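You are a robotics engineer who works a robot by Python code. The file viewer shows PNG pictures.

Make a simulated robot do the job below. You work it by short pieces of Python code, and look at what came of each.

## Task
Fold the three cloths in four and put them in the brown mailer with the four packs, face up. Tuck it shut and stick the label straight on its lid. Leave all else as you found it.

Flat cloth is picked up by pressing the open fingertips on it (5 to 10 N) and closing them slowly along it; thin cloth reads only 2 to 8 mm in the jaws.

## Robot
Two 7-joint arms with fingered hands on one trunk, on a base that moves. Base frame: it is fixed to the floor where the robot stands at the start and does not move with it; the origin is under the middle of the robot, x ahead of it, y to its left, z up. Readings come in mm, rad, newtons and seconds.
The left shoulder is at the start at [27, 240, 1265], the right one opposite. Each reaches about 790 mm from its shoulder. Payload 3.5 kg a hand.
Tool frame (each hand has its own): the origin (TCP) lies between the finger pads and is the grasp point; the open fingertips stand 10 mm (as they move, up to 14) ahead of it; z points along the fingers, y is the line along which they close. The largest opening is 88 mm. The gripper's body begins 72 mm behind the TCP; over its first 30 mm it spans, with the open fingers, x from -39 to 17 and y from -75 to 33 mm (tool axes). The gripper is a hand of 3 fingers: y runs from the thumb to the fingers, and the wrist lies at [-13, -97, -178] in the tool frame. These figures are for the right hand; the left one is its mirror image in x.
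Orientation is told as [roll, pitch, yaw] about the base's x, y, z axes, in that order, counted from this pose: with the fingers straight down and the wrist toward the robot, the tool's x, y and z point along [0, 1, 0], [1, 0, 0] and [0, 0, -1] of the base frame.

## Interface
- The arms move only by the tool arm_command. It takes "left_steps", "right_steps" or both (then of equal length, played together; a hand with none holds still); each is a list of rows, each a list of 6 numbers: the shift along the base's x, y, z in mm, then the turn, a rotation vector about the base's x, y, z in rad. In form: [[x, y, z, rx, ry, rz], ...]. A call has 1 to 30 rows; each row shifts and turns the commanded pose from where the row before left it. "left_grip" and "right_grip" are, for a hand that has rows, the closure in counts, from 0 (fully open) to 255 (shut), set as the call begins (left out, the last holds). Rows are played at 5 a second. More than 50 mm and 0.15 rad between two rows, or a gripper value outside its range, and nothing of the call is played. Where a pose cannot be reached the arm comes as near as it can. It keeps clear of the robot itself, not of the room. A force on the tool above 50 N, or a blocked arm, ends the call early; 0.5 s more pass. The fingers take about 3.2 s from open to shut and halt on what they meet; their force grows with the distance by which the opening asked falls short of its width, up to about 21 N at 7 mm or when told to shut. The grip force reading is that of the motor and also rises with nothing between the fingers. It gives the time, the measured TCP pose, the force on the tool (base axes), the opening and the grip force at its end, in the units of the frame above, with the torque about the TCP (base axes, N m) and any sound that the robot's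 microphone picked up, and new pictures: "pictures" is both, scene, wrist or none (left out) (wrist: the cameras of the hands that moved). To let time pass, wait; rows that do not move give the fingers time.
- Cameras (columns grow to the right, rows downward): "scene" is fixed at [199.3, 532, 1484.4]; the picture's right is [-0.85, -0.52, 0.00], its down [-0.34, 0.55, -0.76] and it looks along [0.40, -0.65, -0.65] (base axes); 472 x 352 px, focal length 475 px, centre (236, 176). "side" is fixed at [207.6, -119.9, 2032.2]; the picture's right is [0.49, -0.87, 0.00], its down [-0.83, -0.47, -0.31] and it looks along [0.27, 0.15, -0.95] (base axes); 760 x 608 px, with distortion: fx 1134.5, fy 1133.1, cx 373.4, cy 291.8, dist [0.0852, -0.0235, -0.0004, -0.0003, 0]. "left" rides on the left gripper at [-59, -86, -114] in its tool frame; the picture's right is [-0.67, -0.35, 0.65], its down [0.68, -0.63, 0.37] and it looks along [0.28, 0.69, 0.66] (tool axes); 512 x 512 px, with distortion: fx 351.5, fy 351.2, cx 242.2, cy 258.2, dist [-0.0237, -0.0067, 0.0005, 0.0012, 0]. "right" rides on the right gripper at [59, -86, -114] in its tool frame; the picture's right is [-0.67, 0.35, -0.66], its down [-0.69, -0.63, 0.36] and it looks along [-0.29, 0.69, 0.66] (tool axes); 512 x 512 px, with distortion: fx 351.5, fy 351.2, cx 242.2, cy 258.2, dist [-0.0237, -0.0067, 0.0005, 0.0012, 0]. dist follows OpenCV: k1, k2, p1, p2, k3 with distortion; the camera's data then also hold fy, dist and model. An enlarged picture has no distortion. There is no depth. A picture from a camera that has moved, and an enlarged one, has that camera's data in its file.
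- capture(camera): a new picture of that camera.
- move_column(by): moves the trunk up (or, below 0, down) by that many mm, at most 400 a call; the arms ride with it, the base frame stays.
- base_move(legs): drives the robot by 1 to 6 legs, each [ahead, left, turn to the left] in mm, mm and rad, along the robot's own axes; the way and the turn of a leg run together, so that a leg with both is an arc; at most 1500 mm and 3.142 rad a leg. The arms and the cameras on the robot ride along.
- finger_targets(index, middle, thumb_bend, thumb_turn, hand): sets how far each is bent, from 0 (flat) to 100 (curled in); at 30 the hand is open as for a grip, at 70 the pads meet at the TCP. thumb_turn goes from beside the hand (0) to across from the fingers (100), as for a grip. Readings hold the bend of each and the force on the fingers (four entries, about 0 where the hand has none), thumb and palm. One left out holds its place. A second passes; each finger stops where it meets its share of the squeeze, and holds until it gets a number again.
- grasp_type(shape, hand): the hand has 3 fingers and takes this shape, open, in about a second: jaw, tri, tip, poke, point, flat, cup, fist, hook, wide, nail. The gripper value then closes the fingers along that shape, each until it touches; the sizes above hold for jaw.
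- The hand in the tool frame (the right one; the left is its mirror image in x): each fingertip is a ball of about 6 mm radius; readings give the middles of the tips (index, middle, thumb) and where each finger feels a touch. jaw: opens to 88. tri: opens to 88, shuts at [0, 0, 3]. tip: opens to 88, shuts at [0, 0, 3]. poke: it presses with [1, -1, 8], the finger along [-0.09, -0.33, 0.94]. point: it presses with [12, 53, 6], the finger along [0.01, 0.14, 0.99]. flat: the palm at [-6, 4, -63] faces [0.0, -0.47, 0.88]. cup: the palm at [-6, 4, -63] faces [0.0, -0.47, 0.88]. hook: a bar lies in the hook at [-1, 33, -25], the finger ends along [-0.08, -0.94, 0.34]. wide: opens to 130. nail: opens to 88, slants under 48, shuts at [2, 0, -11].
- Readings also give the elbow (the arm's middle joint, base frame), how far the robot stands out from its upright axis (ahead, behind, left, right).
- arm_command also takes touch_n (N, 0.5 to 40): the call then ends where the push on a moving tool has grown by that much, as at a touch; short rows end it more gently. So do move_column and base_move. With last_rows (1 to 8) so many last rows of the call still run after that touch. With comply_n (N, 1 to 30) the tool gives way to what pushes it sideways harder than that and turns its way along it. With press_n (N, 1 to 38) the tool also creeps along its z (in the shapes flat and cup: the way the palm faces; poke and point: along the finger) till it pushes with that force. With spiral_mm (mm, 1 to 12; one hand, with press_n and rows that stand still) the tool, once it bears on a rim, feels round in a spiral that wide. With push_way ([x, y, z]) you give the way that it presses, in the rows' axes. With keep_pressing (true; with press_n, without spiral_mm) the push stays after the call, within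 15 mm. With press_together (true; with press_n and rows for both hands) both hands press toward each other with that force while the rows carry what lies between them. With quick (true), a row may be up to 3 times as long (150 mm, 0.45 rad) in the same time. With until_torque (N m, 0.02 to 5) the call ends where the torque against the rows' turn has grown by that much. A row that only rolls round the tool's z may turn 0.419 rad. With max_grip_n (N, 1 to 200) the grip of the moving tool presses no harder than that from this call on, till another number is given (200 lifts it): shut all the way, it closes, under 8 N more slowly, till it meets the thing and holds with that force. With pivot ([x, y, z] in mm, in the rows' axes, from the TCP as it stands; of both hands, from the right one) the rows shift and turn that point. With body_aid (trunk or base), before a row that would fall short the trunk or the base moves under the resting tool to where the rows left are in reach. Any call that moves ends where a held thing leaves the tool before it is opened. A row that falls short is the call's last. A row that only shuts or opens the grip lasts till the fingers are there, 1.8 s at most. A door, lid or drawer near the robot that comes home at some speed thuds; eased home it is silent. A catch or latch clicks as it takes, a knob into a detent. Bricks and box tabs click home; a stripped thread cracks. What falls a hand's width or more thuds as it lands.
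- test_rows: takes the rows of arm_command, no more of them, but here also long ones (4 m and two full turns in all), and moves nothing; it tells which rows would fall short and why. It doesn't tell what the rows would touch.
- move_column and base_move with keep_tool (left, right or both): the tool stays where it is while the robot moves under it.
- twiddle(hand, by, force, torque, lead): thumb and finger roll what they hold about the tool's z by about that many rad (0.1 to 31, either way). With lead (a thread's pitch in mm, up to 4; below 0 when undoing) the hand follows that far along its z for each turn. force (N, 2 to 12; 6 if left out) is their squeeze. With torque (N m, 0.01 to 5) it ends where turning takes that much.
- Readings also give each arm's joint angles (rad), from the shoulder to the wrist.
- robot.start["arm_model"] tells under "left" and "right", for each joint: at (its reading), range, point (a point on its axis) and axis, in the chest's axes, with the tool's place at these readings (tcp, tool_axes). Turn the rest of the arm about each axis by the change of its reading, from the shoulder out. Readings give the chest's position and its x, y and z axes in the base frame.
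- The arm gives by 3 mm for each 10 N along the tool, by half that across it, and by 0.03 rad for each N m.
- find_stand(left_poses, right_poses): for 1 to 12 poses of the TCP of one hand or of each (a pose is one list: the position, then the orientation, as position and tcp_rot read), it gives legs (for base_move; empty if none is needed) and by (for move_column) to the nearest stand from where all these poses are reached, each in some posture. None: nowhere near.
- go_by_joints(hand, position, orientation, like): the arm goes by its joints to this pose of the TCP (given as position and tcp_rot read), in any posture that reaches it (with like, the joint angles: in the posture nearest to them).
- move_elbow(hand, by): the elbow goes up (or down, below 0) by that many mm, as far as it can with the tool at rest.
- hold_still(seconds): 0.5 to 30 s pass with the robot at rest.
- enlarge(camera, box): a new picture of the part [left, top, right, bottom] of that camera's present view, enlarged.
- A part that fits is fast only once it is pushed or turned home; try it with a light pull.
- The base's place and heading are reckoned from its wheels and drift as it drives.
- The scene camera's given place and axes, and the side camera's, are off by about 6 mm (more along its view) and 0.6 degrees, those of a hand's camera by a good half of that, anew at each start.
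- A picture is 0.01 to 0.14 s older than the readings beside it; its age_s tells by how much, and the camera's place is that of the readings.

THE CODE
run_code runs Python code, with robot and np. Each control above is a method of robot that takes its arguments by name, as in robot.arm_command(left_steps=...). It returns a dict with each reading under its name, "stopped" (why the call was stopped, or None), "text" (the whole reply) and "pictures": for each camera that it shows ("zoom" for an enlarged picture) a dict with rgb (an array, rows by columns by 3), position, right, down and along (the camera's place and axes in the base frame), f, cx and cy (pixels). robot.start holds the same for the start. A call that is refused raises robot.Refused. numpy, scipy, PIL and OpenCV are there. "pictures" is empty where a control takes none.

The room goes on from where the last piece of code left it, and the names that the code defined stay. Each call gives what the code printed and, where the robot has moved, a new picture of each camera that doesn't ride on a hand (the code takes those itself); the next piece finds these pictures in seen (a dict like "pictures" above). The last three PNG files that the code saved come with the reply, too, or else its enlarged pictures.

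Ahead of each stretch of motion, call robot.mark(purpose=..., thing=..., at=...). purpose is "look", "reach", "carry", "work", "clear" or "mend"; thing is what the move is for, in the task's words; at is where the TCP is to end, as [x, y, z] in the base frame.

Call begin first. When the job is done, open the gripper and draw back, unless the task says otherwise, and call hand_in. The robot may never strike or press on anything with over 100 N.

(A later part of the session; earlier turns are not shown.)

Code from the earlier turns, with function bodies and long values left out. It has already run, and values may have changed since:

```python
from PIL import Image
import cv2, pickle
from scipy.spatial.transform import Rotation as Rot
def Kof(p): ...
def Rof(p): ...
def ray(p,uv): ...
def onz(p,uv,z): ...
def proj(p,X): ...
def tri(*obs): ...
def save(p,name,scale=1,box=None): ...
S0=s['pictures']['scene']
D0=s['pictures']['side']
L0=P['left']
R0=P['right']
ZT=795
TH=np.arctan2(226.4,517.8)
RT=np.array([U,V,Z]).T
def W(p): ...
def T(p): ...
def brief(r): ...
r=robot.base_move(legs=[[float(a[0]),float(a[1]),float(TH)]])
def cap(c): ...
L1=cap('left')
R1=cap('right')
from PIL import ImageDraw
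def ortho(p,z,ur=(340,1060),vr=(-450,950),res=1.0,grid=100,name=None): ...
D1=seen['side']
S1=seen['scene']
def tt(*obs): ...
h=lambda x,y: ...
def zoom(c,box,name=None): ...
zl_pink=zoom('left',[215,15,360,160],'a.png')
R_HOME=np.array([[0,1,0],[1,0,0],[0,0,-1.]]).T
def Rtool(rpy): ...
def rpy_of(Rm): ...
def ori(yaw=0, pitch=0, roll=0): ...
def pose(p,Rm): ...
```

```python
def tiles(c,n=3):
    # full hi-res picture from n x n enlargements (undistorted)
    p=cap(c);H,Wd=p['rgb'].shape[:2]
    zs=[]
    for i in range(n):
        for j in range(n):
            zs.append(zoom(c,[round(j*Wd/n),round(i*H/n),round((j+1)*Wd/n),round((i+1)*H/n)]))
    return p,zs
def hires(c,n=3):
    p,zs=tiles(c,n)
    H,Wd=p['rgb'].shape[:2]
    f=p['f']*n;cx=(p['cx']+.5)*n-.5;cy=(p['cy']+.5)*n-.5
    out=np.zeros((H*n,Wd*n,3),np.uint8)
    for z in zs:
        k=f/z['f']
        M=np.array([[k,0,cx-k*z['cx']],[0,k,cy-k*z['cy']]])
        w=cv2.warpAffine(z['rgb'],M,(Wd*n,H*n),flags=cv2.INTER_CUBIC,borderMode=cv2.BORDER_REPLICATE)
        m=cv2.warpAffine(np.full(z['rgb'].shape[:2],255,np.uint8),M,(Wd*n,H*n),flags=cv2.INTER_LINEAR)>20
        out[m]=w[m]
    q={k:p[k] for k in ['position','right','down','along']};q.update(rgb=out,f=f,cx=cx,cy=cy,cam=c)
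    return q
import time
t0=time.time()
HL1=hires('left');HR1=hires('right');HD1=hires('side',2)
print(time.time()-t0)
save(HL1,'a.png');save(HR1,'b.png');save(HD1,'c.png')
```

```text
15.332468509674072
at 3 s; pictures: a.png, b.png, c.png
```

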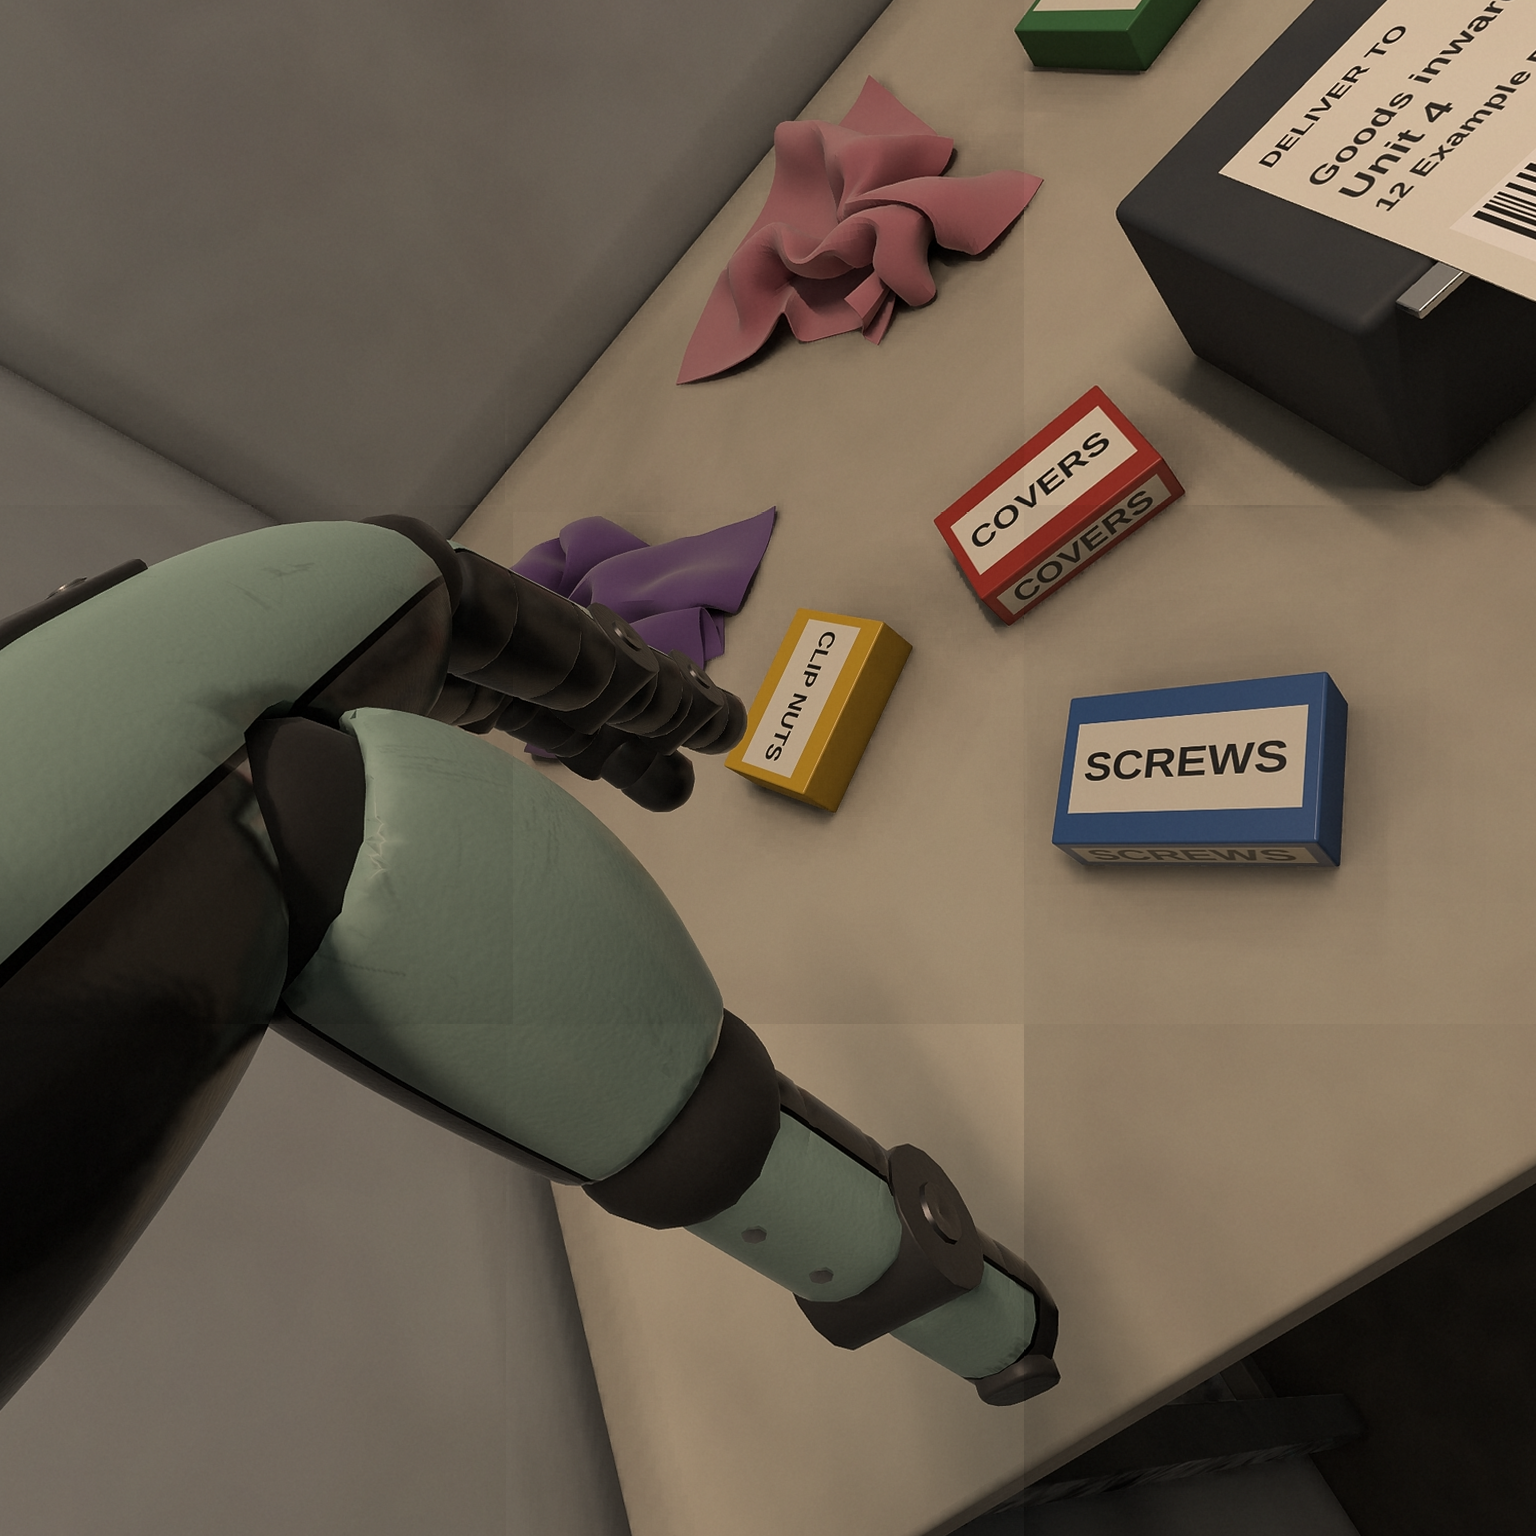

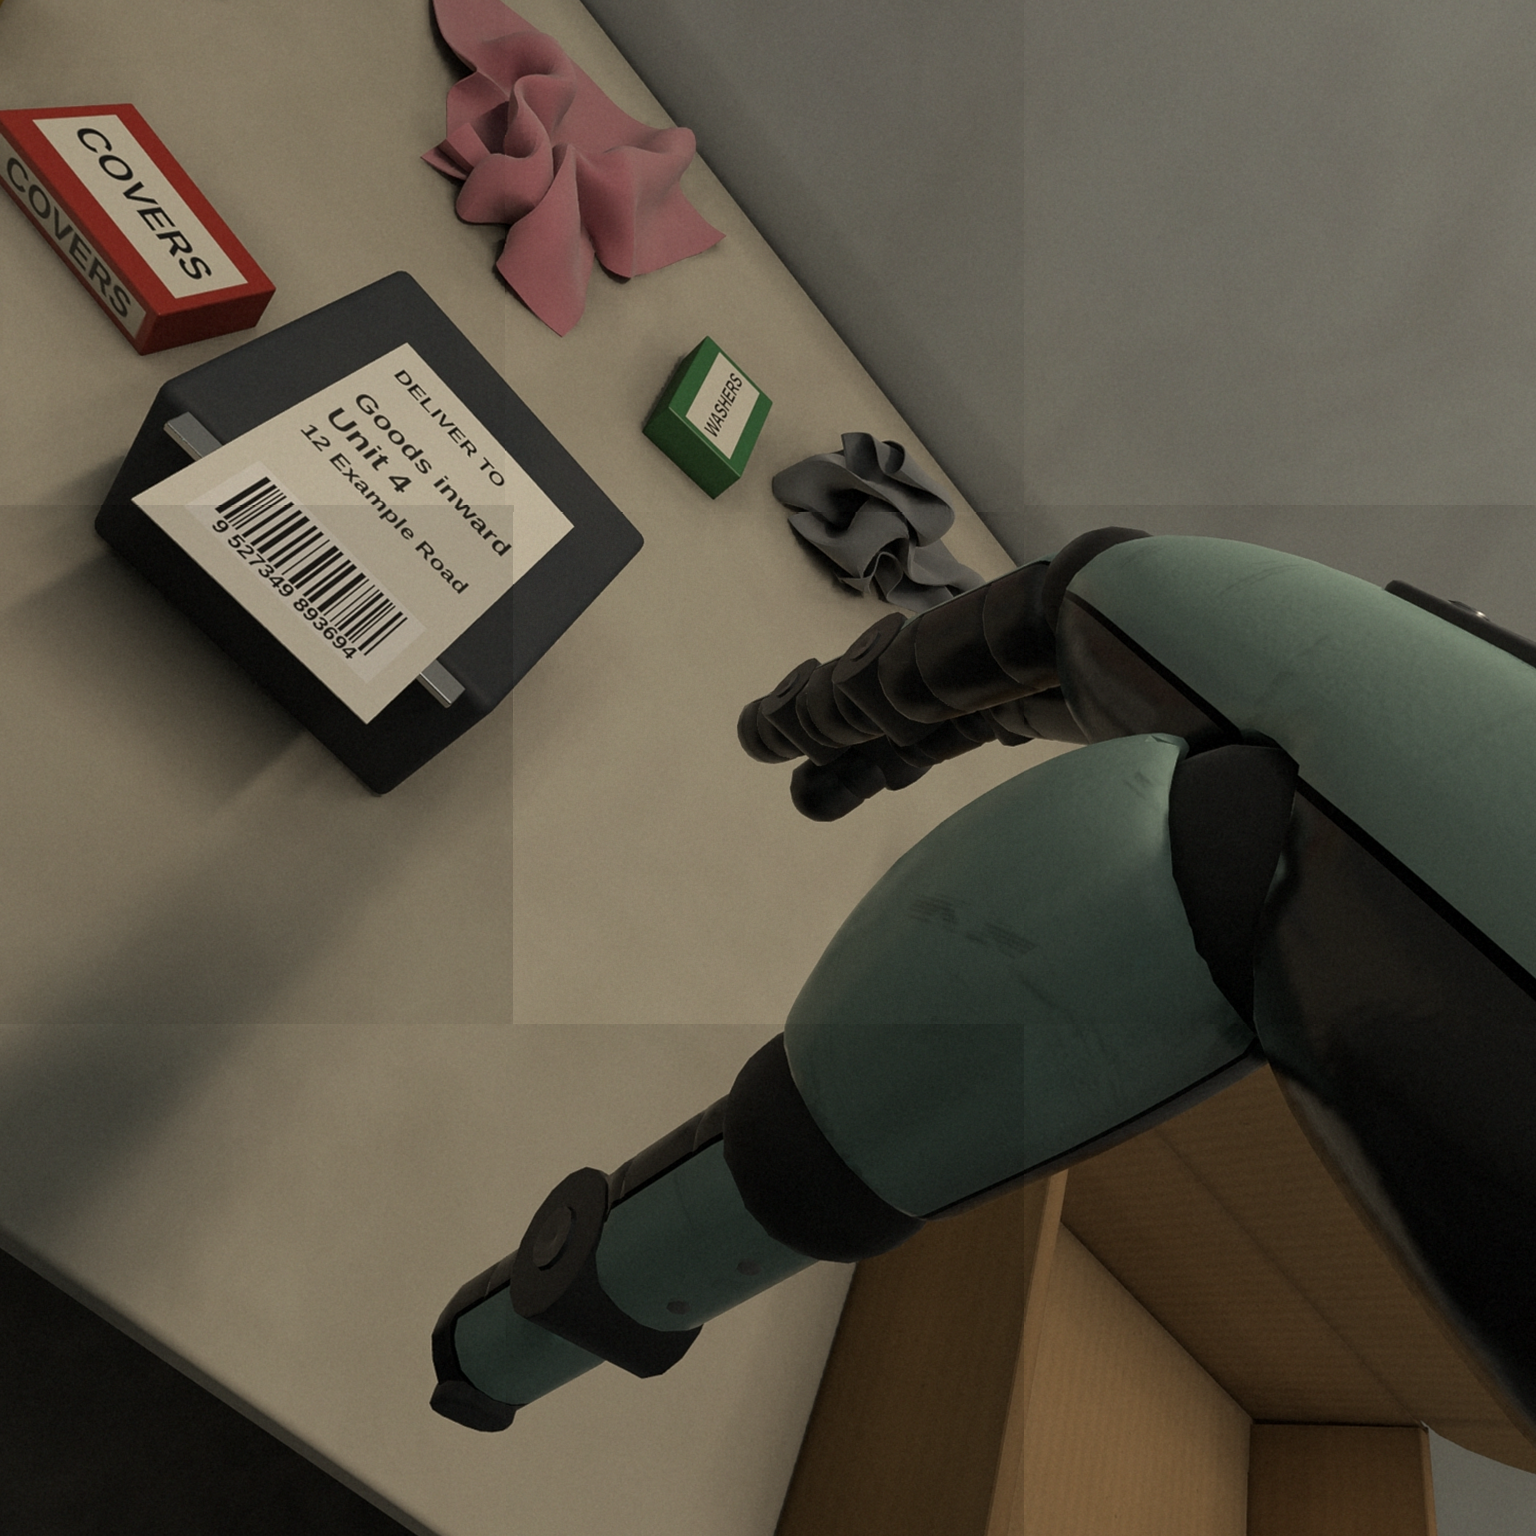

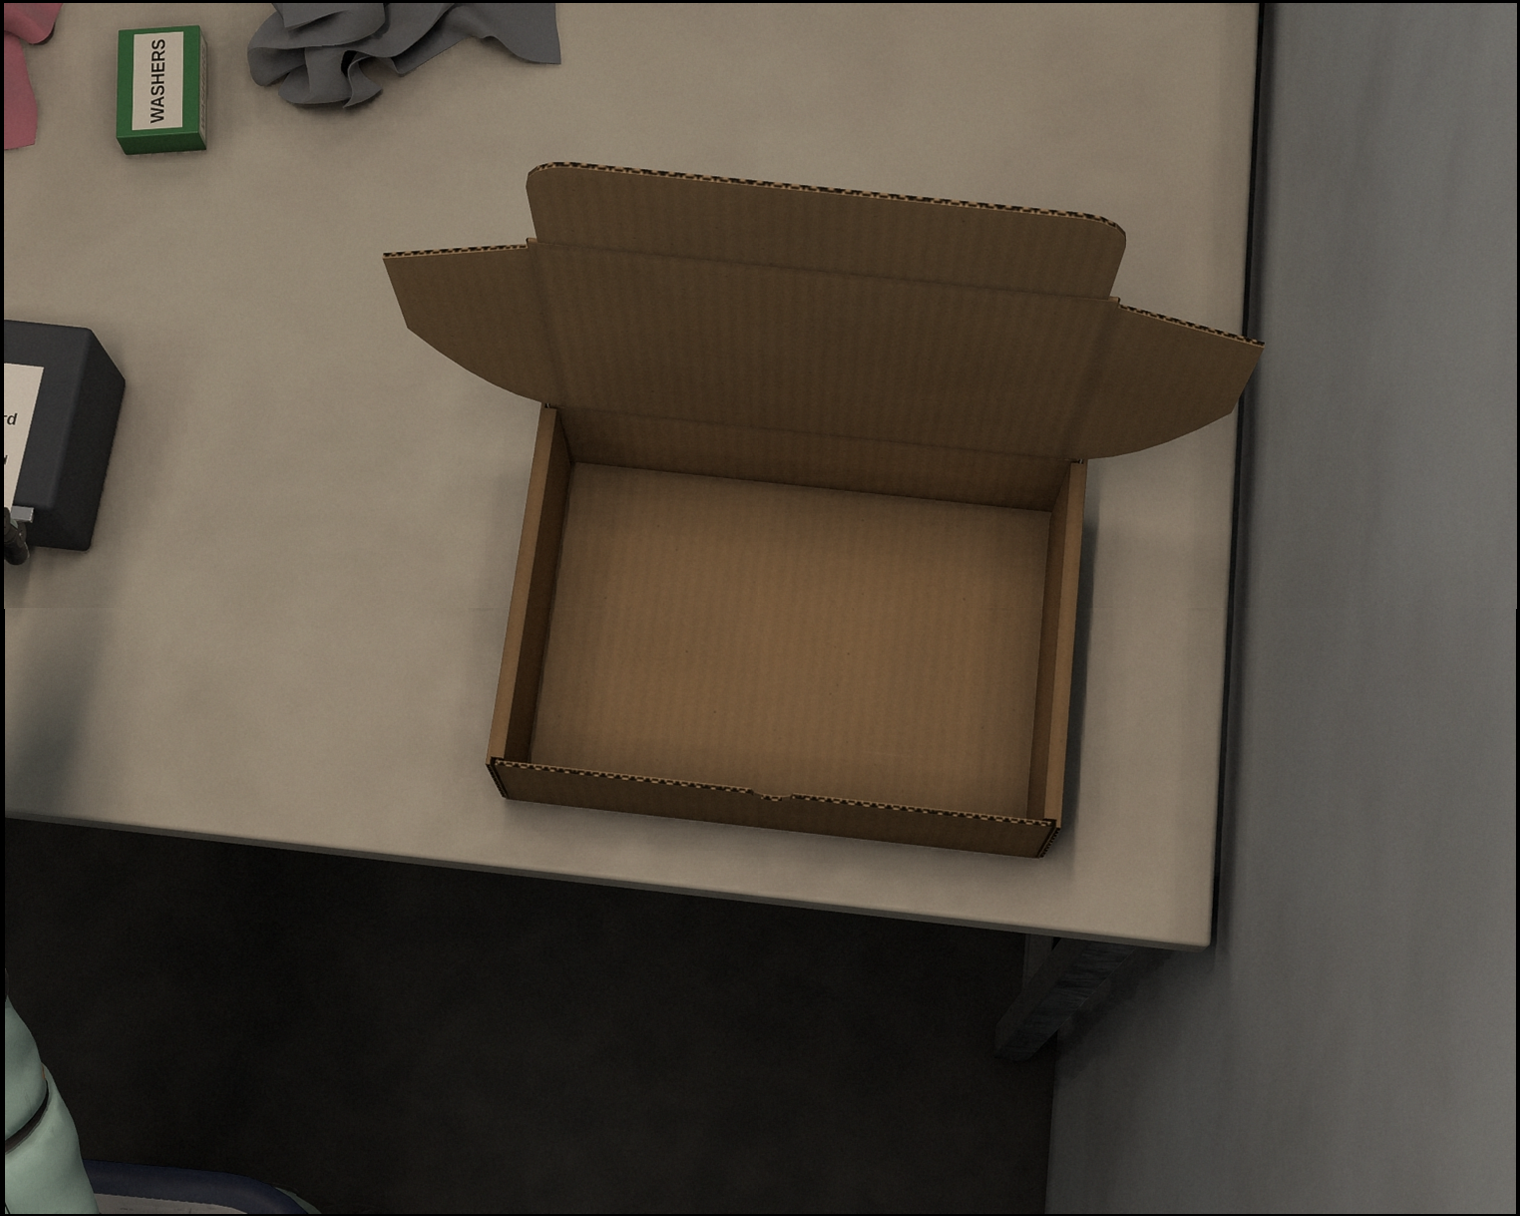

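```python
from scipy.optimize import least_squares
for p,c in [(L0,'left'),(R0,'right'),(S0,'scene'),(D0,'side'),(S1,'scene'),(D1,'side'),(L1,'left'),(R1,'right')]: p['cam']=c
for p in [L0,R0]: p['stand']=0
for p in [L1,R1,HL1,HR1]: p['stand']=1
CAL={c:np.zeros(6) for c in ['left','right','side','scene']}
DRIFT={0:np.zeros(3),1:np.zeros(3)}
STANDPOS={0:np.zeros(3),1:np.array([-144.1,294.2,0])}
def corrected(p,cal=None,drift=None,world=True):
    cal=cal or CAL;drift=drift or DRIFT
    k=cal[p['cam']];Rm=Rof(p)
    pos=np.array(p['position'],float)+Rm.T@k[3:]
    Rm=Rot.from_rotvec(k[:3]).as_matrix()@Rm
    if world and p['cam'] in('left','right'):
        d=drift[p['stand']];c=STANDPOS[p['stand']];Q=Rot.from_euler('z',d[2]).as_matrix()
        pos=Q@(pos-c)+c+[d[0],d[1],0];Rm=Rm@Q.T
    q=dict(p);q.update(position=pos,right=Rm[0],down=Rm[1],along=Rm[2]);return q
OBS={
'cov_tFR':[(HL1,(1097,386)),(HR1,(276,290))],
'cov_tFL':[(HL1,(934,521)),(HR1,(133,104))],
'cov_tNR':[(HL1,(1163,459)),(HR1,(160,316))],
'cov_bNR':[(HL1,(1185,492)),(HR1,(143,355))],
'cov_lFR':[(HL1,(1100,406)),(HR1,(247,283))],
'cov_lFL':[(HL1,(949,528)),(HR1,(116,115))],
'cov_lNL':[(HL1,(979,575)),(HR1,(33,119))],
'cov_lNR':[(HL1,(1136,450)),(HR1,(175,298))],
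'lab_TL':[(HL1,(1219,174)),(HR1,(407,343))],
'lab_TR':[(HD1,(43,367)),(HR1,(574,527))],
'pinkC':[(HL1,(1043,179)),(HR1,(563,336)),(HD1,(35,144))],
'pinkB':[(HL1,(870,75)),(HR1,(725,236))],
'pinkD':[(HL1,(879,345)),(HR1,(420,157))],
'w_tFL':[(HD1,(119,30)),(HR1,(708,336))],
'w_tFR':[(HD1,(199,26)),(HR1,(772,403))],
'w_tNL':[(HD1,(117,136)),(HR1,(666,406)),(HL1,(1015,31))],
'w_tNR':[(HD1,(199,132)),(HR1,(740,477)),(HL1,(1130,30))],
'w_bNL':[(HD1,(126,154)),(HR1,(642,430)),(HL1,(1031,68))],
'w_bNR':[(HD1,(206,149)),(HR1,(715,499)),(HL1,(1145,70))],
'bar_FR':[(HD1,(33,509)),(HR1,(465,690))],
'bar_FL':[(HL1,(1396,301)),(HR1,(188,412))],
'box_iBR':[(HR1,(1251,1423)),(HD1,(1051,512)),(L0,(425,64)),(R0,(161,163)),(S0,(185,193))],
'box_iBL':[(HD1,(574,462)),(L0,(304,282))],
'box_bFL':[(HD1,(504,797)),(S0,(265,325.5)),(L0,(505,406))],
'box_bFR':[(HD1,(1041,857)),(R0,(127,319))],
'box_tFR':[(HD1,(1060,826)),(R0,(173,294)),(S1,(282,173))],
'box_tFL':[(HD1,(486,764)),(S0,(268,296))],
'wingR':[(HD1,(1264,346)),(S0,(183,71)),(R0,(372,53))],
'wingL':[(HD1,(383,256)),(S0,(102,235))],
'lidL':[(HD1,(528,240)),(S0,(118,177)),(L0,(40,126))],
'tabFR':[(HD1,(1211,944)),(R0,(202,379)),(S1,(299.5,174))],
}
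ONTABLE={'cov_bNR':0,'w_bNL':0,'w_bNR':0,'box_bFL':0,'box_bFR':0,'tabFR':0,'box_iBR':3,'box_iBL':3,'pinkB':2}
SAMEZ=[['cov_tFR','cov_tFL','cov_tNR','cov_lFR','cov_lFL','cov_lNL','cov_lNR'],['w_tFL','w_tFR','w_tNL','w_tNR'],['lab_TL','lab_TR'],['bar_FR','bar_FL'],['box_tFR','box_tFL']]
ZPRIOR=None
def fastproj(q,X):
    Xc=np.array([q['right'],q['down'],q['along']])@(X-q['position']);x,y=Xc[0]/Xc[2],Xc[1]/Xc[2]
    d=q.get('dist')
    if d is not None:
        k1,k2,p1,p2,k3=d; r2=x*x+y*y; g=1+k1*r2+k2*r2*r2+k3*r2**3
        x,y=x*g+2*p1*x*y+p2*(r2+2*x*x), y*g+p1*(r2+2*y*y)+2*p2*x*y
    return np.array([x*q['f']+q['cx'],y*q.get('fy',q['f'])+q['cy']])
DRSIG={}
def BA(verbose=True):
    global ZT,PTS
    names=list(OBS);cams=list(CAL);st=[k for k in DRIFT if k!=0]
    X0=np.array([tri(*[(corrected(p),uv) for p,uv in OBS[n]])[0] for n in names])
    x0=np.concatenate([np.concatenate([CAL[c] for c in cams]),np.concatenate([DRIFT[k] for k in st]),[ZT],X0.ravel()])
    pics={id(p):p for n in names for p,_ in OBS[n]}
    def unpack(x):
        cal={c:x[6*i:6*i+6] for i,c in enumerate(cams)};o=24
        dr={0:np.zeros(3)};dr.update({k:x[o+3*i:o+3*i+3] for i,k in enumerate(st)});o+=3*len(st)
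        return cal,dr,x[o],dict(zip(names,x[o+1:].reshape(-1,3)))
    def f(x,show=False):
        cal,dr,zt,X=unpack(x);res=[]
        Q={i:corrected(p,cal,dr) for i,p in pics.items()}
        for n in names:
            e=[(fastproj(Q[id(p)],X[n])-uv)/(p.get('sig') or (1.0 if p['f']<600 else 2.0)) for p,uv in OBS[n]]
            res+=list(np.ravel(e))
            if show: print(n,T(X[n]),np.linalg.norm(e,axis=1))
        for n,dz in ONTABLE.items(): res.append((X[n][2]-zt-dz)/1.0)
        for g in SAMEZ:
            zz=np.array([X[n][2] for n in g]);res+=list((zz-zz.mean())/0.5)
        for c in cams:
            sr,sp=(0.006,3.) if c in('left','right') else (0.010,6.)
            res+=list(cal[c][:3]/sr)+list(cal[c][3:]/sp)
        for k in st: res+=list(dr[k]/np.array(DRSIG.get(k,[8,8,0.015])))
        if ZPRIOR: res.append((zt-ZPRIOR)/0.5)
        return np.array(res)
    sol=least_squares(f,x0,loss='soft_l1',f_scale=2,x_scale='jac')
    cal,dr,zt,PTS=unpack(sol.x);CAL.update(cal);DRIFT.update(dr);ZT=zt
    if verbose: f(sol.x,True)
    cov=np.linalg.inv(sol.jac.T@sol.jac)
    print('ZT',zt,'+-',np.sqrt(cov[24+3*len(st),24+3*len(st)]),'cost',sol.cost)
    for c in cams: print(c,np.round(np.degrees(cal[c][:3]),2).tolist(),cal[c][3:])
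    for k in st: print('drift',k,dr[k][:2],np.degrees(dr[k][2]))
BA()
for h_,H in [('left',HL1),('right',HR1)]:
    tips=np.array(r[h_+'_fingertips'])@Rtool(r[h_+'_tcp_rot']).T+r[h_+'_position']
    print(h_,proj(H,tips).tolist(),proj(corrected(H,world=False),tips).tolist())
```

```text
cov_tFR [619.7 380.1 836.7] [0.8 1. ]
cov_tFL [631.7 450.8 836.6] [0.3 0.2]
cov_tNR [574.3 388.1 836.3] [1.2 0.8]
cov_bNR [575.4 388.  815.1] [1.1 1. ]
cov_lFR [611.4 385.5 836.8] [1.  1.3]
cov_lFL [622.6 449.  836.6] [0.6 0.5]
cov_lNL [594.8 454.  836.5] [0.9 0.9]
cov_lNR [584.4 390.9 836.5] [0.2 0.2]
lab_TL [591.6 329.6 888. ] [0.9 1.5]
lab_TR [594.5 256.5 887.5] [2.3 1.5]
pinkC [760.2 316.5 818.4] [9.1 2.3 5.8]
pinkB [933.2 299.4 818.7] [ 2.5 13.4]
pinkD [752.2 408.7 825.8] [1.8 1.7]
w_tFL [844.  276.5 828.8] [1.3 1. ]
w_tFR [851.5 228.8 828.8] [1.1 1. ]
w_tNL [774.1 264.8 829. ] [ 1.5  1.9 36.5]
w_tNR [784.8 220.9 828.1] [ 4.1  6.2 35.6]
w_bNL [768.9 263.1 815.6] [ 0.7  4.  38.5]
w_bNR [785.  221.3 806.7] [ 3.7  6.9 34.1]
bar_FR [514.6 246.1 885.1] [1.3 0.7]
bar_FL [514.9 343.1 885.2] [0.2 0.2]
box_iBR [ 590.5 -304.1  818.4] [0.1 2.5 7.5 1.1 0.8]
box_iBL [595.5 -32.8 818.1] [2. 2.]
box_bFL [400.1 -15.9 815.4] [1.3 1.5 1.3]
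box_bFR [ 395.8 -311.2  815.2] [0.5 0.4]
box_tFR [ 396.3 -311.8  894.3] [0.2 0.7 2.4]
box_tFL [398.9 -17.3 894.4] [0.3 0.5]
wingR [ 596.  -372.8 1058.6] [2.  1.4 2.5]
wingL [ 601.3   40.6 1058.6] [0.4 0.5]
lidL [ 600.6  -32.7 1090.4] [0.8 1.  0.8]
tabFR [ 359.2 -403.5  814.9] [1.  1.1 0.6]
ZT 815.1389278271276 +- 4.274404462292222 cost 500.36213714711255
left [-0.23, -1.79, -0.66] [-14.1   2.8   0.3]
right [-0.28, 0.22, 1.14] [3.  4.  3.1]
side [0.02, 0.54, -0.32] [-2.4  1.7  3.6]
scene [-0.18, -0.18, 0.14] [ 5.3 -0.3  2.1]
drift 1 [-1.8  0.5] -0.5536565937939781
left [[687.9160879224656, 737.2037131917002], [637.2872761879972, 792.618466750064], [938.5083699882115, 1309.0260531413833]] [[734.8139891373759, 725.2519478607921], [682.2722090399981, 781.7987519197832], [1036.757239430867, 1281.6894242808169]]
right [[775.5997418025584, 740.8298826804869], [822.660403621014, 799.9708896564207], [519.7712644818494, 1315.730596941535]] [[764.4349160146788, 722.9601169178657], [811.4979845276473, 784.6057632771121], [480.01864764936, 1294.5286077439978]]
at 3 s; pictures: none, as the robot has not moved
```

```python
OBS['w_tFL']=[(HD1,(119,30)),(HR1,(708,336)),(HL1,(1015,31))]
OBS['w_tNL']=[(HD1,(117,136)),(HR1,(666,406)),(HL1,(1130,30))]
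OBS['w_tNR']=[(HD1,(199,132)),(HR1,(740,477))]
OBS['w_bNL']=[(HD1,(126,154)),(HR1,(642,430)),(HL1,(1145,70))]
OBS['w_bNR']=[(HD1,(206,149)),(HR1,(715,499))]
for c in CAL: CAL[c]=np.zeros(6)
BA()
for h_,H in [('left',HL1),('right',HR1)]:
    tips=np.array(r[h_+'_fingertips'])@Rtool(r[h_+'_tcp_rot']).T+r[h_+'_position']
    print(h_,proj(H,tips).tolist(),proj(corrected(H,world=False),tips).tolist())
```

```text
cov_tFR [634.2 385.3 828.6] [0.3 0.3]
cov_tFL [646.1 458.1 828.6] [0.6 0.3]
cov_tNR [586.4 392.7 828.6] [0.2 0.2]
cov_bNR [586.6 392.7 808.6] [0.5 0.3]
cov_lFR [625.5 390.7 828.8] [0.4 0.5]
cov_lFL [636.6 456.1 828.6] [0.3 0.3]
cov_lNL [607.1 460.6 828.7] [0.3 0.2]
cov_lNR [597.  395.7 828.8] [0.8 0.6]
lab_TL [604.  332.8 882.3] [0.3 0.2]
lab_TR [602.9 257.5 882.3] [0.5 0.3]
pinkC [778.4 321.2 807.8] [0.3 0.3 0.6]
pinkB [972.  312.4 811.2] [0.7 0.7]
pinkD [787.2 419.3 807.4] [0. 0.]
w_tFL [849.1 276.6 827.9] [0.2 0.5 0.5]
w_tFR [856.2 228.3 828. ] [0.1 0.2]
w_tNL [776.1 264.2 828. ] [0.7 1.  0.9]
w_tNR [784.6 216.  828. ] [0.3 0.3]
w_bNL [776.1 264.8 808.4] [0.7 0.  0.4]
w_bNR [783.5 215.8 809. ] [0.1 0.2]
bar_FR [520.4 247.  882.3] [0.3 0.2]
bar_FL [522.4 345.6 882.2] [0.1 0.2]
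box_iBR [ 595.5 -307.3  812.2] [0.5 0.9 0.3 0.5 0.1]
box_iBL [601.  -32.5 811.9] [0.7 0.6]
box_bFL [402.5 -18.3 809.2] [1.2 0.6 0.4]
box_bFR [ 397.2 -312.6  808.7] [0.4 0.4]
box_tFR [ 397.5 -313.5  889.6] [0.1 0.3 2.2]
box_tFL [401.5 -17.3 889.8] [0.4 0.7]
wingR [ 597.  -377.1 1057.1] [0.6 0.6 0.7]
wingL [ 605.    39.6 1056.6] [0.3 0.4]
lidL [ 603.7  -33.2 1089.1] [0.5 0.7 0.3]
tabFR [ 358.9 -405.7  808.5] [0.8 1.  0.1]
ZT 808.8351249736587 +- 3.755910225922992 cost 15.599385734540036
left [0.12, 0.2, 0.13] [-3.4  2.1  0. ]
right [0.4, 0.12, 0.16] [2.  2.3 2.5]
side [0.01, 0.48, -0.6] [-1.9  0.7  0.6]
scene [-0.08, -0.19, -0.18] [ 3.5 -0.5 -0.2]
drift 1 [ 4.2 -5.1] 0.414790795271277
left [[687.9160879224656, 737.2037131917002], [637.2872761879972, 792.618466750064], [938.5083699882115, 1309.0260531413833]] [[711.0154540201606, 722.6922724009149], [659.668511429122, 778.3808793812974], [971.5679277031106, 1288.1387598634815]]
right [[775.5997418025584, 740.8298826804869], [822.660403621014, 799.9708896564207], [519.7712644818494, 1315.730596941535]] [[767.089986045805, 719.5976355600008], [814.8751483449503, 780.0365585133926], [498.3311086519173, 1296.0128632459005]]
at 3 s; pictures: none, as the robot has not moved
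```

```python
cL=corrected(HL1);cR=corrected(HR1);cD=corrected(HD1)
def oz(p,uv,z): return T(onz(p,uv,z))
def vert(p,top,bot):
    b=onz(p,bot,ZT);o,v=ray(p,top);t=((b-o)[:2]@v[:2])/(v[:2]@v[:2]);return (o+v*t)[2]-ZT
print('screws h',vert(cL,(1327,672),(1348,705)),vert(cL,(1317,842),(1339,866)))
print('clip h',vert(cL,(881,619),(913,648)),vert(cL,(801,799),(834,812)))
def rect(p,uvs,z):
    Q=np.array([oz(p,uv,z) for uv in uvs]);e=np.roll(Q,-1,0)-Q
    print(Q[:,:2].tolist().__repr__()[:0],'c',Q.mean(0),'len',np.linalg.norm(e,axis=1),'ang',np.degrees(np.arctan2(e[:,1],e[:,0])));return Q
hs=vert(cL,(1327,672),(1348,705));hc=vert(cL,(881,619),(913,648))
rect(cL,[(1071,700),(1327,672),(1317,842),(1052,843)],ZT+hs)
rect(cL,[(799,608),(881,619),(801,799),(725,766)],ZT+hc)
rect(cL,[(1097,386),(934,521),(985,598),(1163,459)],828.6)
rect(cD,[(119,30),(199,26),(199,132),(117,136)],828)
for uv in [(553,1185),(633,1536),(447,545),(893,0),(915,1530),(1536,1150)]: print('table edge',uv,oz(cL,uv,ZT))
for n,uv in dict(pinkA=(678,384),purp1=(776,506),purp2=(741,613),purp3=(724,653),purp4=(526,752)).items(): print(n,oz(cL,uv,ZT+1))
for uv in [(561,64),(555,3),(343,108),(250,60)]: print('grey',oz(cD,uv,ZT+1))
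for uv in [(87,550),(125,382)]: print('disp',oz(cD,uv,ZT))
rect(cR,[(407,343),(574,527),(369,725),(131,498)],882.3)
for uv in [(403,270),(645,543),(490,715),(162,385)]: print('disp top',oz(cR,uv,881))
ortho(cL,ZT,ur=(340,1060),vr=(150,850),res=0.6,name='a.png');
```

```text
screws h 21.700791347784502 20.35850514273659
clip h 23.656231278858627 19.64997370914989
 c [494.  456.8 830.5] len [73.4 48.8 73.2 48.2] ang [-133.   136.6   46.6  -43.1]
 c [624.5 541.4 832.5] len [46.1 76.  47.5 73. ] ang [-149.4  120.7   26.9  -60.3]
 c [615.8 425.3 828.6] len [73.8 49.  72.5 48.5] ang [ 81.1 172.8 -98.5  -8.6]
 c [816.6 246.2 828. ] len [48.7 72.9 49.1 72.8] ang [ -81.5 -170.1   98.4    9.6]
table edge (553, 1185) [544.9 754.5 808.8]
table edge (633, 1536) [416.5 756.7 808.8]
table edge (447, 545) [1022.4  708.1  808.8]
table edge (893, 0) [1017.4  268.   808.8]
table edge (915, 1530) [375.9 652.1 808.8]
table edge (1536, 1150) [374.1 461.5 808.8]
pinkA [912.1 506.8 809.8]
purp1 [756.2 505.9 809.8]
purp2 [718.2 550.1 809.8]
purp3 [706.6 567.7 809.8]
purp4 [772.3 697.1 809.8]
grey [860.8   8.3 809.8]
grey [903.1  17.3 809.8]
grey [818.3 137.  809.8]
grey [846.1 199.2 809.8]
disp [522.8 239.6 808.8]
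disp [627.6 236.9 808.8]
 c [547.  295.8 882.3] len [ 75.4 113.2  76.1 113.3] ang [-90.9 179.4  89.2  -0.9]
disp top [629.  352.7 881. ]
disp top [627.  236.1 881. ]
disp top [521.4 236.9 881. ]
disp top [523.5 354.5 881. ]
at 3 s; pictures: a.png
```

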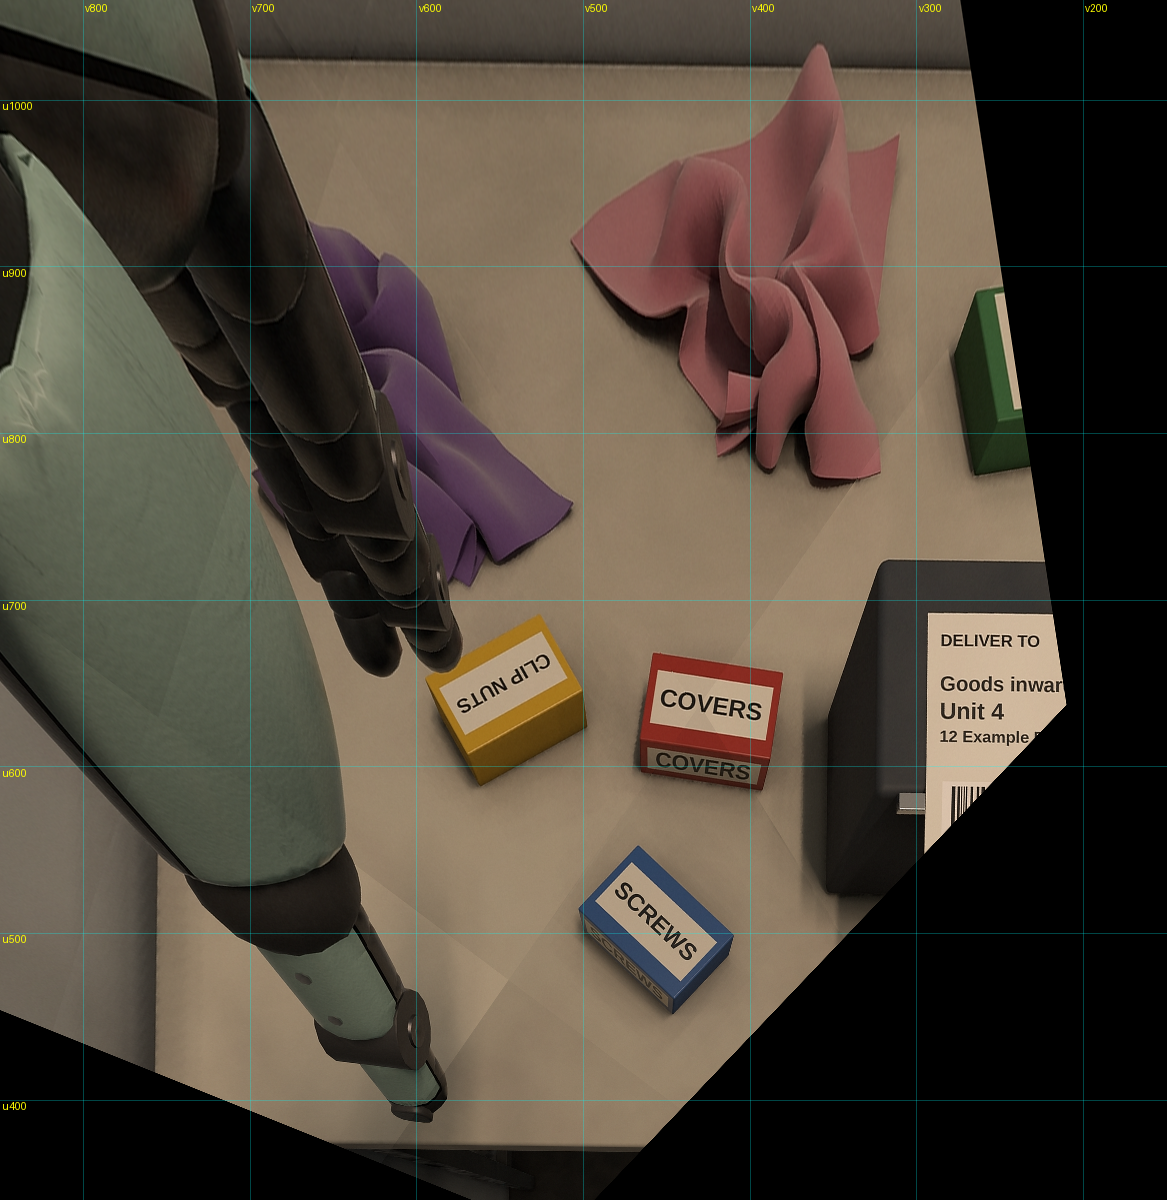

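```python
from scipy.spatial.transform import Slerp
AM=robot.start['arm_model']
STAND=1; LAST=r
def o2w(p):
    d=DRIFT[STAND];c=STANDPOS[STAND];return Rot.from_euler('z',d[2]).apply(np.array(p,float)-c)+c+[d[0],d[1],0]
def w2o(p):
    d=DRIFT[STAND];c=STANDPOS[STAND];return Rot.from_euler('z',-d[2]).apply(np.array(p,float)-c-[d[0],d[1],0])+c
def Qd(): return Rot.from_euler('z',DRIFT[STAND][2]).as_matrix()
def cur(h):
    return T(o2w(LAST[h+'_position'])),Qd()@Rtool(LAST[h+'_tcp_rot'])
def ypr(Rm):
    e=Rot.from_matrix(Rm@R_HOME.T).as_euler('ZYX');return np.degrees([e[0]-TH,-e[1],e[2]])
def basepose():
    b=LAST['robot x, y, heading'];p=T(o2w([b[0],b[1],0]));return p[0],p[1],np.degrees(b[2]+DRIFT[STAND][2]-TH)
def st(r=None):
    global LAST
    if r is not None: LAST=r
    r=LAST
    print('t',r['clock'],'stopped',r['stopped'],'base',np.array(basepose()),'chest',T(o2w(r['chest position'])),'bow',round(np.degrees(np.arcsin(-r['chest axes'][0][2])),1),'out',r['stands out'],'trunk',r['trunk travel left (down, up)'])
    for h in ['left','right']:
        p,Rm=cur(h)
        print(' ',h,p,'ypr',ypr(Rm),'F',T(r[h+'_ft_force']),'w',r[h+'_grip_width'],'gf',r[h+'_gripper_force'],'ff',r[h+'_finger forces'],'elb',T(o2w(r[h+'_elbow'])),'q',np.round(r[h+'_joint angles'],2).tolist())
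    known=('clock','left_','right_','trunk travel','robot x','stands out','chest ')
    ex=[l for l in r['text'].split('\n') if not l.startswith(known)]
    if ex: print('  >>',' | '.join(ex))
def fk(h,q):
    m=AM[h];M=np.eye(3);t=np.zeros(3);pts=[]
    for i in range(7):
        a=np.array(m['axis'][i]);a/=np.linalg.norm(a);p=np.array(m['point'][i])
        pts.append(M@p+t)
        Ri=Rot.from_rotvec(a*(q[i]-m['at'][i])).as_matrix()
        t=M@(p-Ri@p)+t;M=M@Ri
    return M@np.array(m['tcp'])+t,M@np.array(m['tool_axes']).T,np.array(pts)
def chestT(r=None):
    r=r or LAST;return T(o2w(r['chest position'])),RT.T@Qd()@np.array(r['chest axes']).T
def ik(h,p,Rm,chest=None,q0=None):
    c,C=chest or chestT();q0=np.array(q0 if q0 is not None else LAST[h+'_joint angles'])
    pt=C.T@(np.array(p)-c);Rt=C.T@RT.T@Rm;rg=np.array(AM[h]['range'])
    def f(q):
        a,B,_=fk(h,q);return np.concatenate([(a-pt),300*Rot.from_matrix(B@Rt.T).as_rotvec(),0.5*(q-q0)])
    sol=least_squares(f,np.clip(q0,rg[:,0]+.06,rg[:,1]-.06),bounds=(rg[:,0]+.05,rg[:,1]-.05))
    return sol.x,np.linalg.norm(sol.fun[:6]),fk(h,sol.x)[2]@C.T+c
def smooth(P,k=2):
    # round the corners of a polyline (Chaikin), ends kept
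    P=np.array(P,float)
    for _ in range(k):
        Q=[P[0]]
        for a,b in zip(P[:-1],P[1:]): Q+=[.75*a+.25*b,.25*a+.75*b]
        P=np.array(Q+[P[-1]])
    return P
def plan(paths,step=35,rstep=0.11,n=None,rnd=True,ease=True):
    # paths: hand -> list of (pos,R or None); returns hand -> rows
    dense={};need=1
    for h,wp in paths.items():
        p0,R0_=cur(h);Ps=[p0];Rs=[R0_]
        for p,Rm in wp:
            Ps.append(np.array(p,float) if p is not None else Ps[-1]);Rs.append(Rm if Rm is not None else Rs[-1])
        A=np.c_[np.array(Ps),np.arange(len(Ps))]
        if rnd and len(A)>2: A=smooth(A)
        sl=Slerp(np.arange(len(Rs)),Rot.from_matrix(np.array(Rs)));RR=sl(np.clip(A[:,3],0,len(Rs)-1))
        ds=np.maximum(np.linalg.norm(np.diff(A[:,:3],axis=0),axis=1)/step,(RR[1:]*RR[:-1].inv()).magnitude()/rstep)+1e-6
        S=np.r_[0,np.cumsum(ds)];dense[h]=(A,S,sl,len(Rs)-1);need=max(need,S[-1])
    N=n or int(np.ceil(need*(1.0)+(1 if ease and need>3 else 0)))
    w=np.ones(N)
    if ease and N>3: w[0]=w[-1]=0.5
    fr=np.r_[0,np.cumsum(w)]/w.sum()
    out={}
    for h,(A,S,sl,m) in dense.items():
        B=np.array([np.interp(fr*S[-1],S,A[:,i]) for i in range(4)]).T
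        RR=sl(np.clip(B[:,3],0,m));Qi=Qd().T
        dp=np.diff(B[:,:3],axis=0)@RT.T@Qi.T;dr=(RR[1:]*RR[:-1].inv()).as_rotvec()@Qi.T
        out[h+'_steps']=np.round(np.c_[dp,dr],4).tolist()
    return out
def test(paths,**kw):
    rows=plan(paths,**kw);q=robot.test_rows(**{k:v[:30] for k,v in rows.items()});print(len(list(rows.values())[0]),'rows:',q['text'])
def go(paths,step=35,rstep=0.11,n=None,rnd=True,ease=True,hold=0,quiet=False,**kw):
    global LAST
    rows=plan(paths,step,rstep,n,rnd,ease)
    rows={k:v+[[0]*6]*hold for k,v in rows.items()}
    N=len(list(rows.values())[0])
    for i in range(0,N,30):
        LAST=robot.arm_command(**{k:v[i:i+30] for k,v in rows.items()},**kw)
        if LAST['stopped']: break
    if not quiet or LAST['stopped']: st()
    return LAST
def mark(purpose,thing,p): robot.mark(purpose=purpose,thing=thing,at=[float(x) for x in w2o(W(p))])
def drive(u,v,head=0,**kw):
    global STAND,LAST
    bu,bv,bh=basepose();dth=np.radians(head-bh)
    a=Rot.from_euler('z',-np.radians(bh)-dth/2).apply([u-bu,v-bv,0])/np.sinc(dth/2/np.pi)
    LAST=robot.base_move(legs=[[float(a[0]),float(a[1]),float(dth)]],**kw)
    b=LAST['robot x, y, heading'];c=np.array([b[0],b[1],0]);w=o2w(c);k=max(DRIFT)+1
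    DRIFT[k]=np.array([w[0]-c[0],w[1]-c[1],DRIFT[STAND][2]]);STANDPOS[k]=c;STAND=k
    st()
def look(c,n=3):
    p=hires(c,n) if n>1 else cap(c); p['cam']=c;p['stand']=STAND;return p
st()
print(fk('left',LAST['left_joint angles'])[0]@chestT()[1].T+chestT()[0])
for hh,p,o in [('right',[816,246,819],ori(98.5)),('right',[816,246,819],ori(9.6)),('left',[816,246,819],ori(-81.5)),('left',[778,321,815],ori(-30)),('right',[778,321,815],ori(20)),('right',[860,20,815],ori(0))]:
    q=robot.find_stand(**{hh+'_poses':[pose(p,o)]});print(hh,p,q['text'])
```

```text
t 3.2 stopped None base [-12.3 320.9   1.1] chest [ -28.8  324.3 1265.3] bow 2.2 out [490.0, 260.0, 340.0, 300.0] trunk [-340.0, 114.0]
  left [ 410.6  512.6 1000.9] ypr [ 0.9 -0.1 -0.2] F [-1.  -0.5 -0.2] w 87.8 gf 0.1 ff [0.0, 0.1, 0.0, 0.0, 0.0, 0.1] elb [118.3 605.2 986. ] q [0.31, 0.18, -0.17, 2.21, 0.88, -2.28, 1.14]
  right [ 412.   209.3 1008.3] ypr [ 0.8 -0.2 -0.1] F [ 0.5 -0.6 -1.7] w 87.8 gf 0.0 ff [0.0, 0.0, 0.0, 0.0, 0.1, 0.0] elb [122.2 127.  985. ] q [0.32, -0.1, -0.23, 2.17, 0.62, -2.32, 1.06]
[ 409.4  512.3 1002.9]
right [816, 246, 819] legs: [[300.0, 0.0, 0.0]]
by: -200.0
right [816, 246, 819] legs: [[150.0, 0.0, 0.0]]
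by: -300.0
left [816, 246, 819] legs: [[300.0, -75.0, 0.0]]
by: -200.0
left [778, 321, 815] legs: [[150.0, 0.0, 0.0]]
by: -300.0
right [778, 321, 815] legs: [[225.0, 75.0, 0.0]]
by: -100.0
right [860, 20, 815] legs: [[225.0, 0.0, 0.0]]
by: -200.0
at 3 s; pictures: scene, side
```

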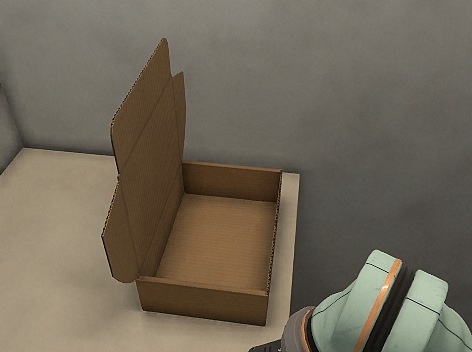

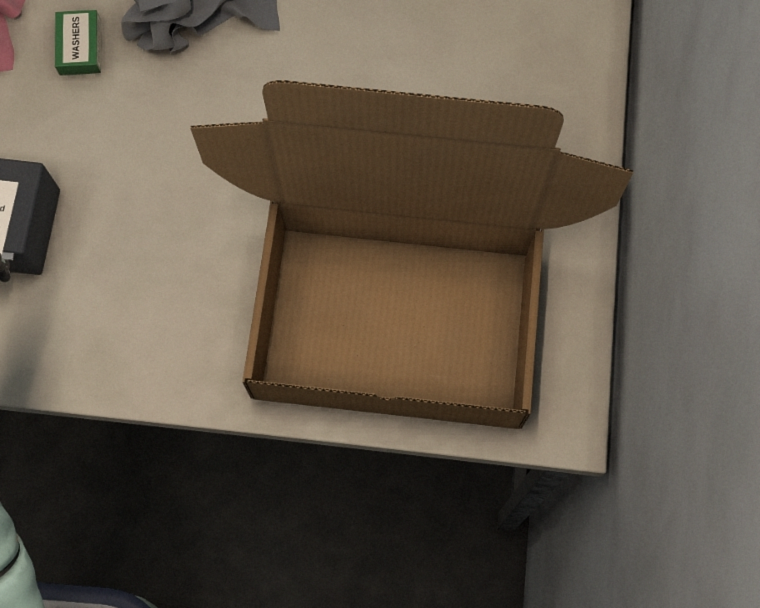

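```python
mark('reach','pack COVERS',[616,425,819])
LAST=robot.move_column(by=-60);st()
drive(80,330,0)
```

```text
t 4.5 stopped None base [-12.3 320.8   1.1] chest [ -14.3  322.9 1204.5] bow 4.8 out [490.0, 260.0, 350.0, 350.0] trunk [-280.0, 174.0]
  left [410.7 511.  941.6] ypr [ 0.9 -0.  -0.1] F [ 0.1 -0.2  0.3] w 87.8 gf 0.1 ff [0.0, 0.0, 0.0, 0.1, 0.1, 0.0] elb [127.  617.8 923. ] q [0.33, 0.22, -0.19, 2.27, 0.93, -2.33, 1.22]
  right [412.1 208.3 948.9] ypr [ 0.8 -0.1  0. ] F [-0.8 -1.3 -3.7] w 87.8 gf 0.1 ff [0.0, 0.0, 0.0, 0.1, 0.1, 0.0] elb [167.7  40.  935. ] q [0.44, 0.23, -0.4, 2.24, 0.97, -2.44, 1.52]
t 6.2 stopped None base [ 80.4 329.6  -0.3] chest [  79.5  330.8 1204.6] bow 4.9 out [490.0, 250.0, 350.0, 350.0] trunk [-280.0, 174.0]
  left [507.7 510.4 940.9] ypr [-0.3 -0.1 -0. ] F [ 0.3  0.4 -0.9] w 87.8 gf 0.1 ff [0.0, 0.0, 0.0, 0.1, 0.0, 0.1] elb [225.2 623.6 923. ] q [0.33, 0.22, -0.19, 2.27, 0.93, -2.33, 1.22]
  right [503.1 207.6 948. ] ypr [-0.4 -0.2 -0. ] F [-0.2 -0.5 -3. ] w 87.8 gf 0.1 ff [0.0, 0.0, 0.0, 0.1, 0.0, 0.0] elb [253.4  44.6 935. ] q [0.44, 0.23, -0.4, 2.24, 0.97, -2.44, 1.52]
at 6 s; pictures: scene, side
```

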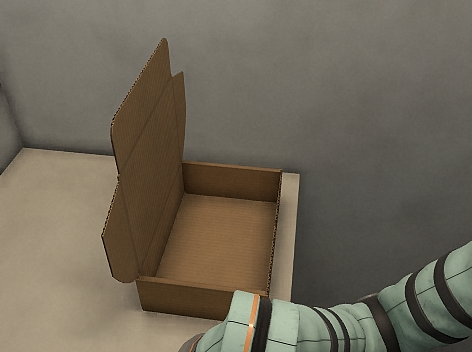

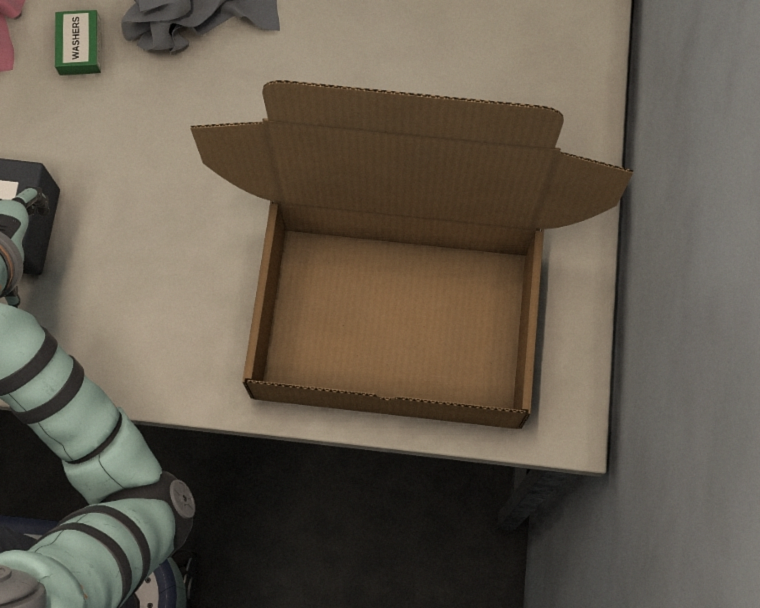

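```python
HL2=look('left');HR2=look('right')
def overlay(p,pts,name,scale=1,box=None,col=(0,255,255)):
    q=corrected(p);I=Image.fromarray(p['rgb'].copy());d=ImageDraw.Draw(I)
    for k,X in pts.items():
        if (np.array(X)-q['position'])@q['along']<10: continue
        x,y=proj(q,X)[0];d.ellipse([x-3,y-3,x+3,y+3],outline=col);d.text((x+5,y),k,fill=col)
    save(np.array(I),name,scale,box)
overlay(HL2,PTS,'a.png');overlay(HR2,PTS,'b.png')
```

```text
at 6 s; pictures: a.png, b.png
```

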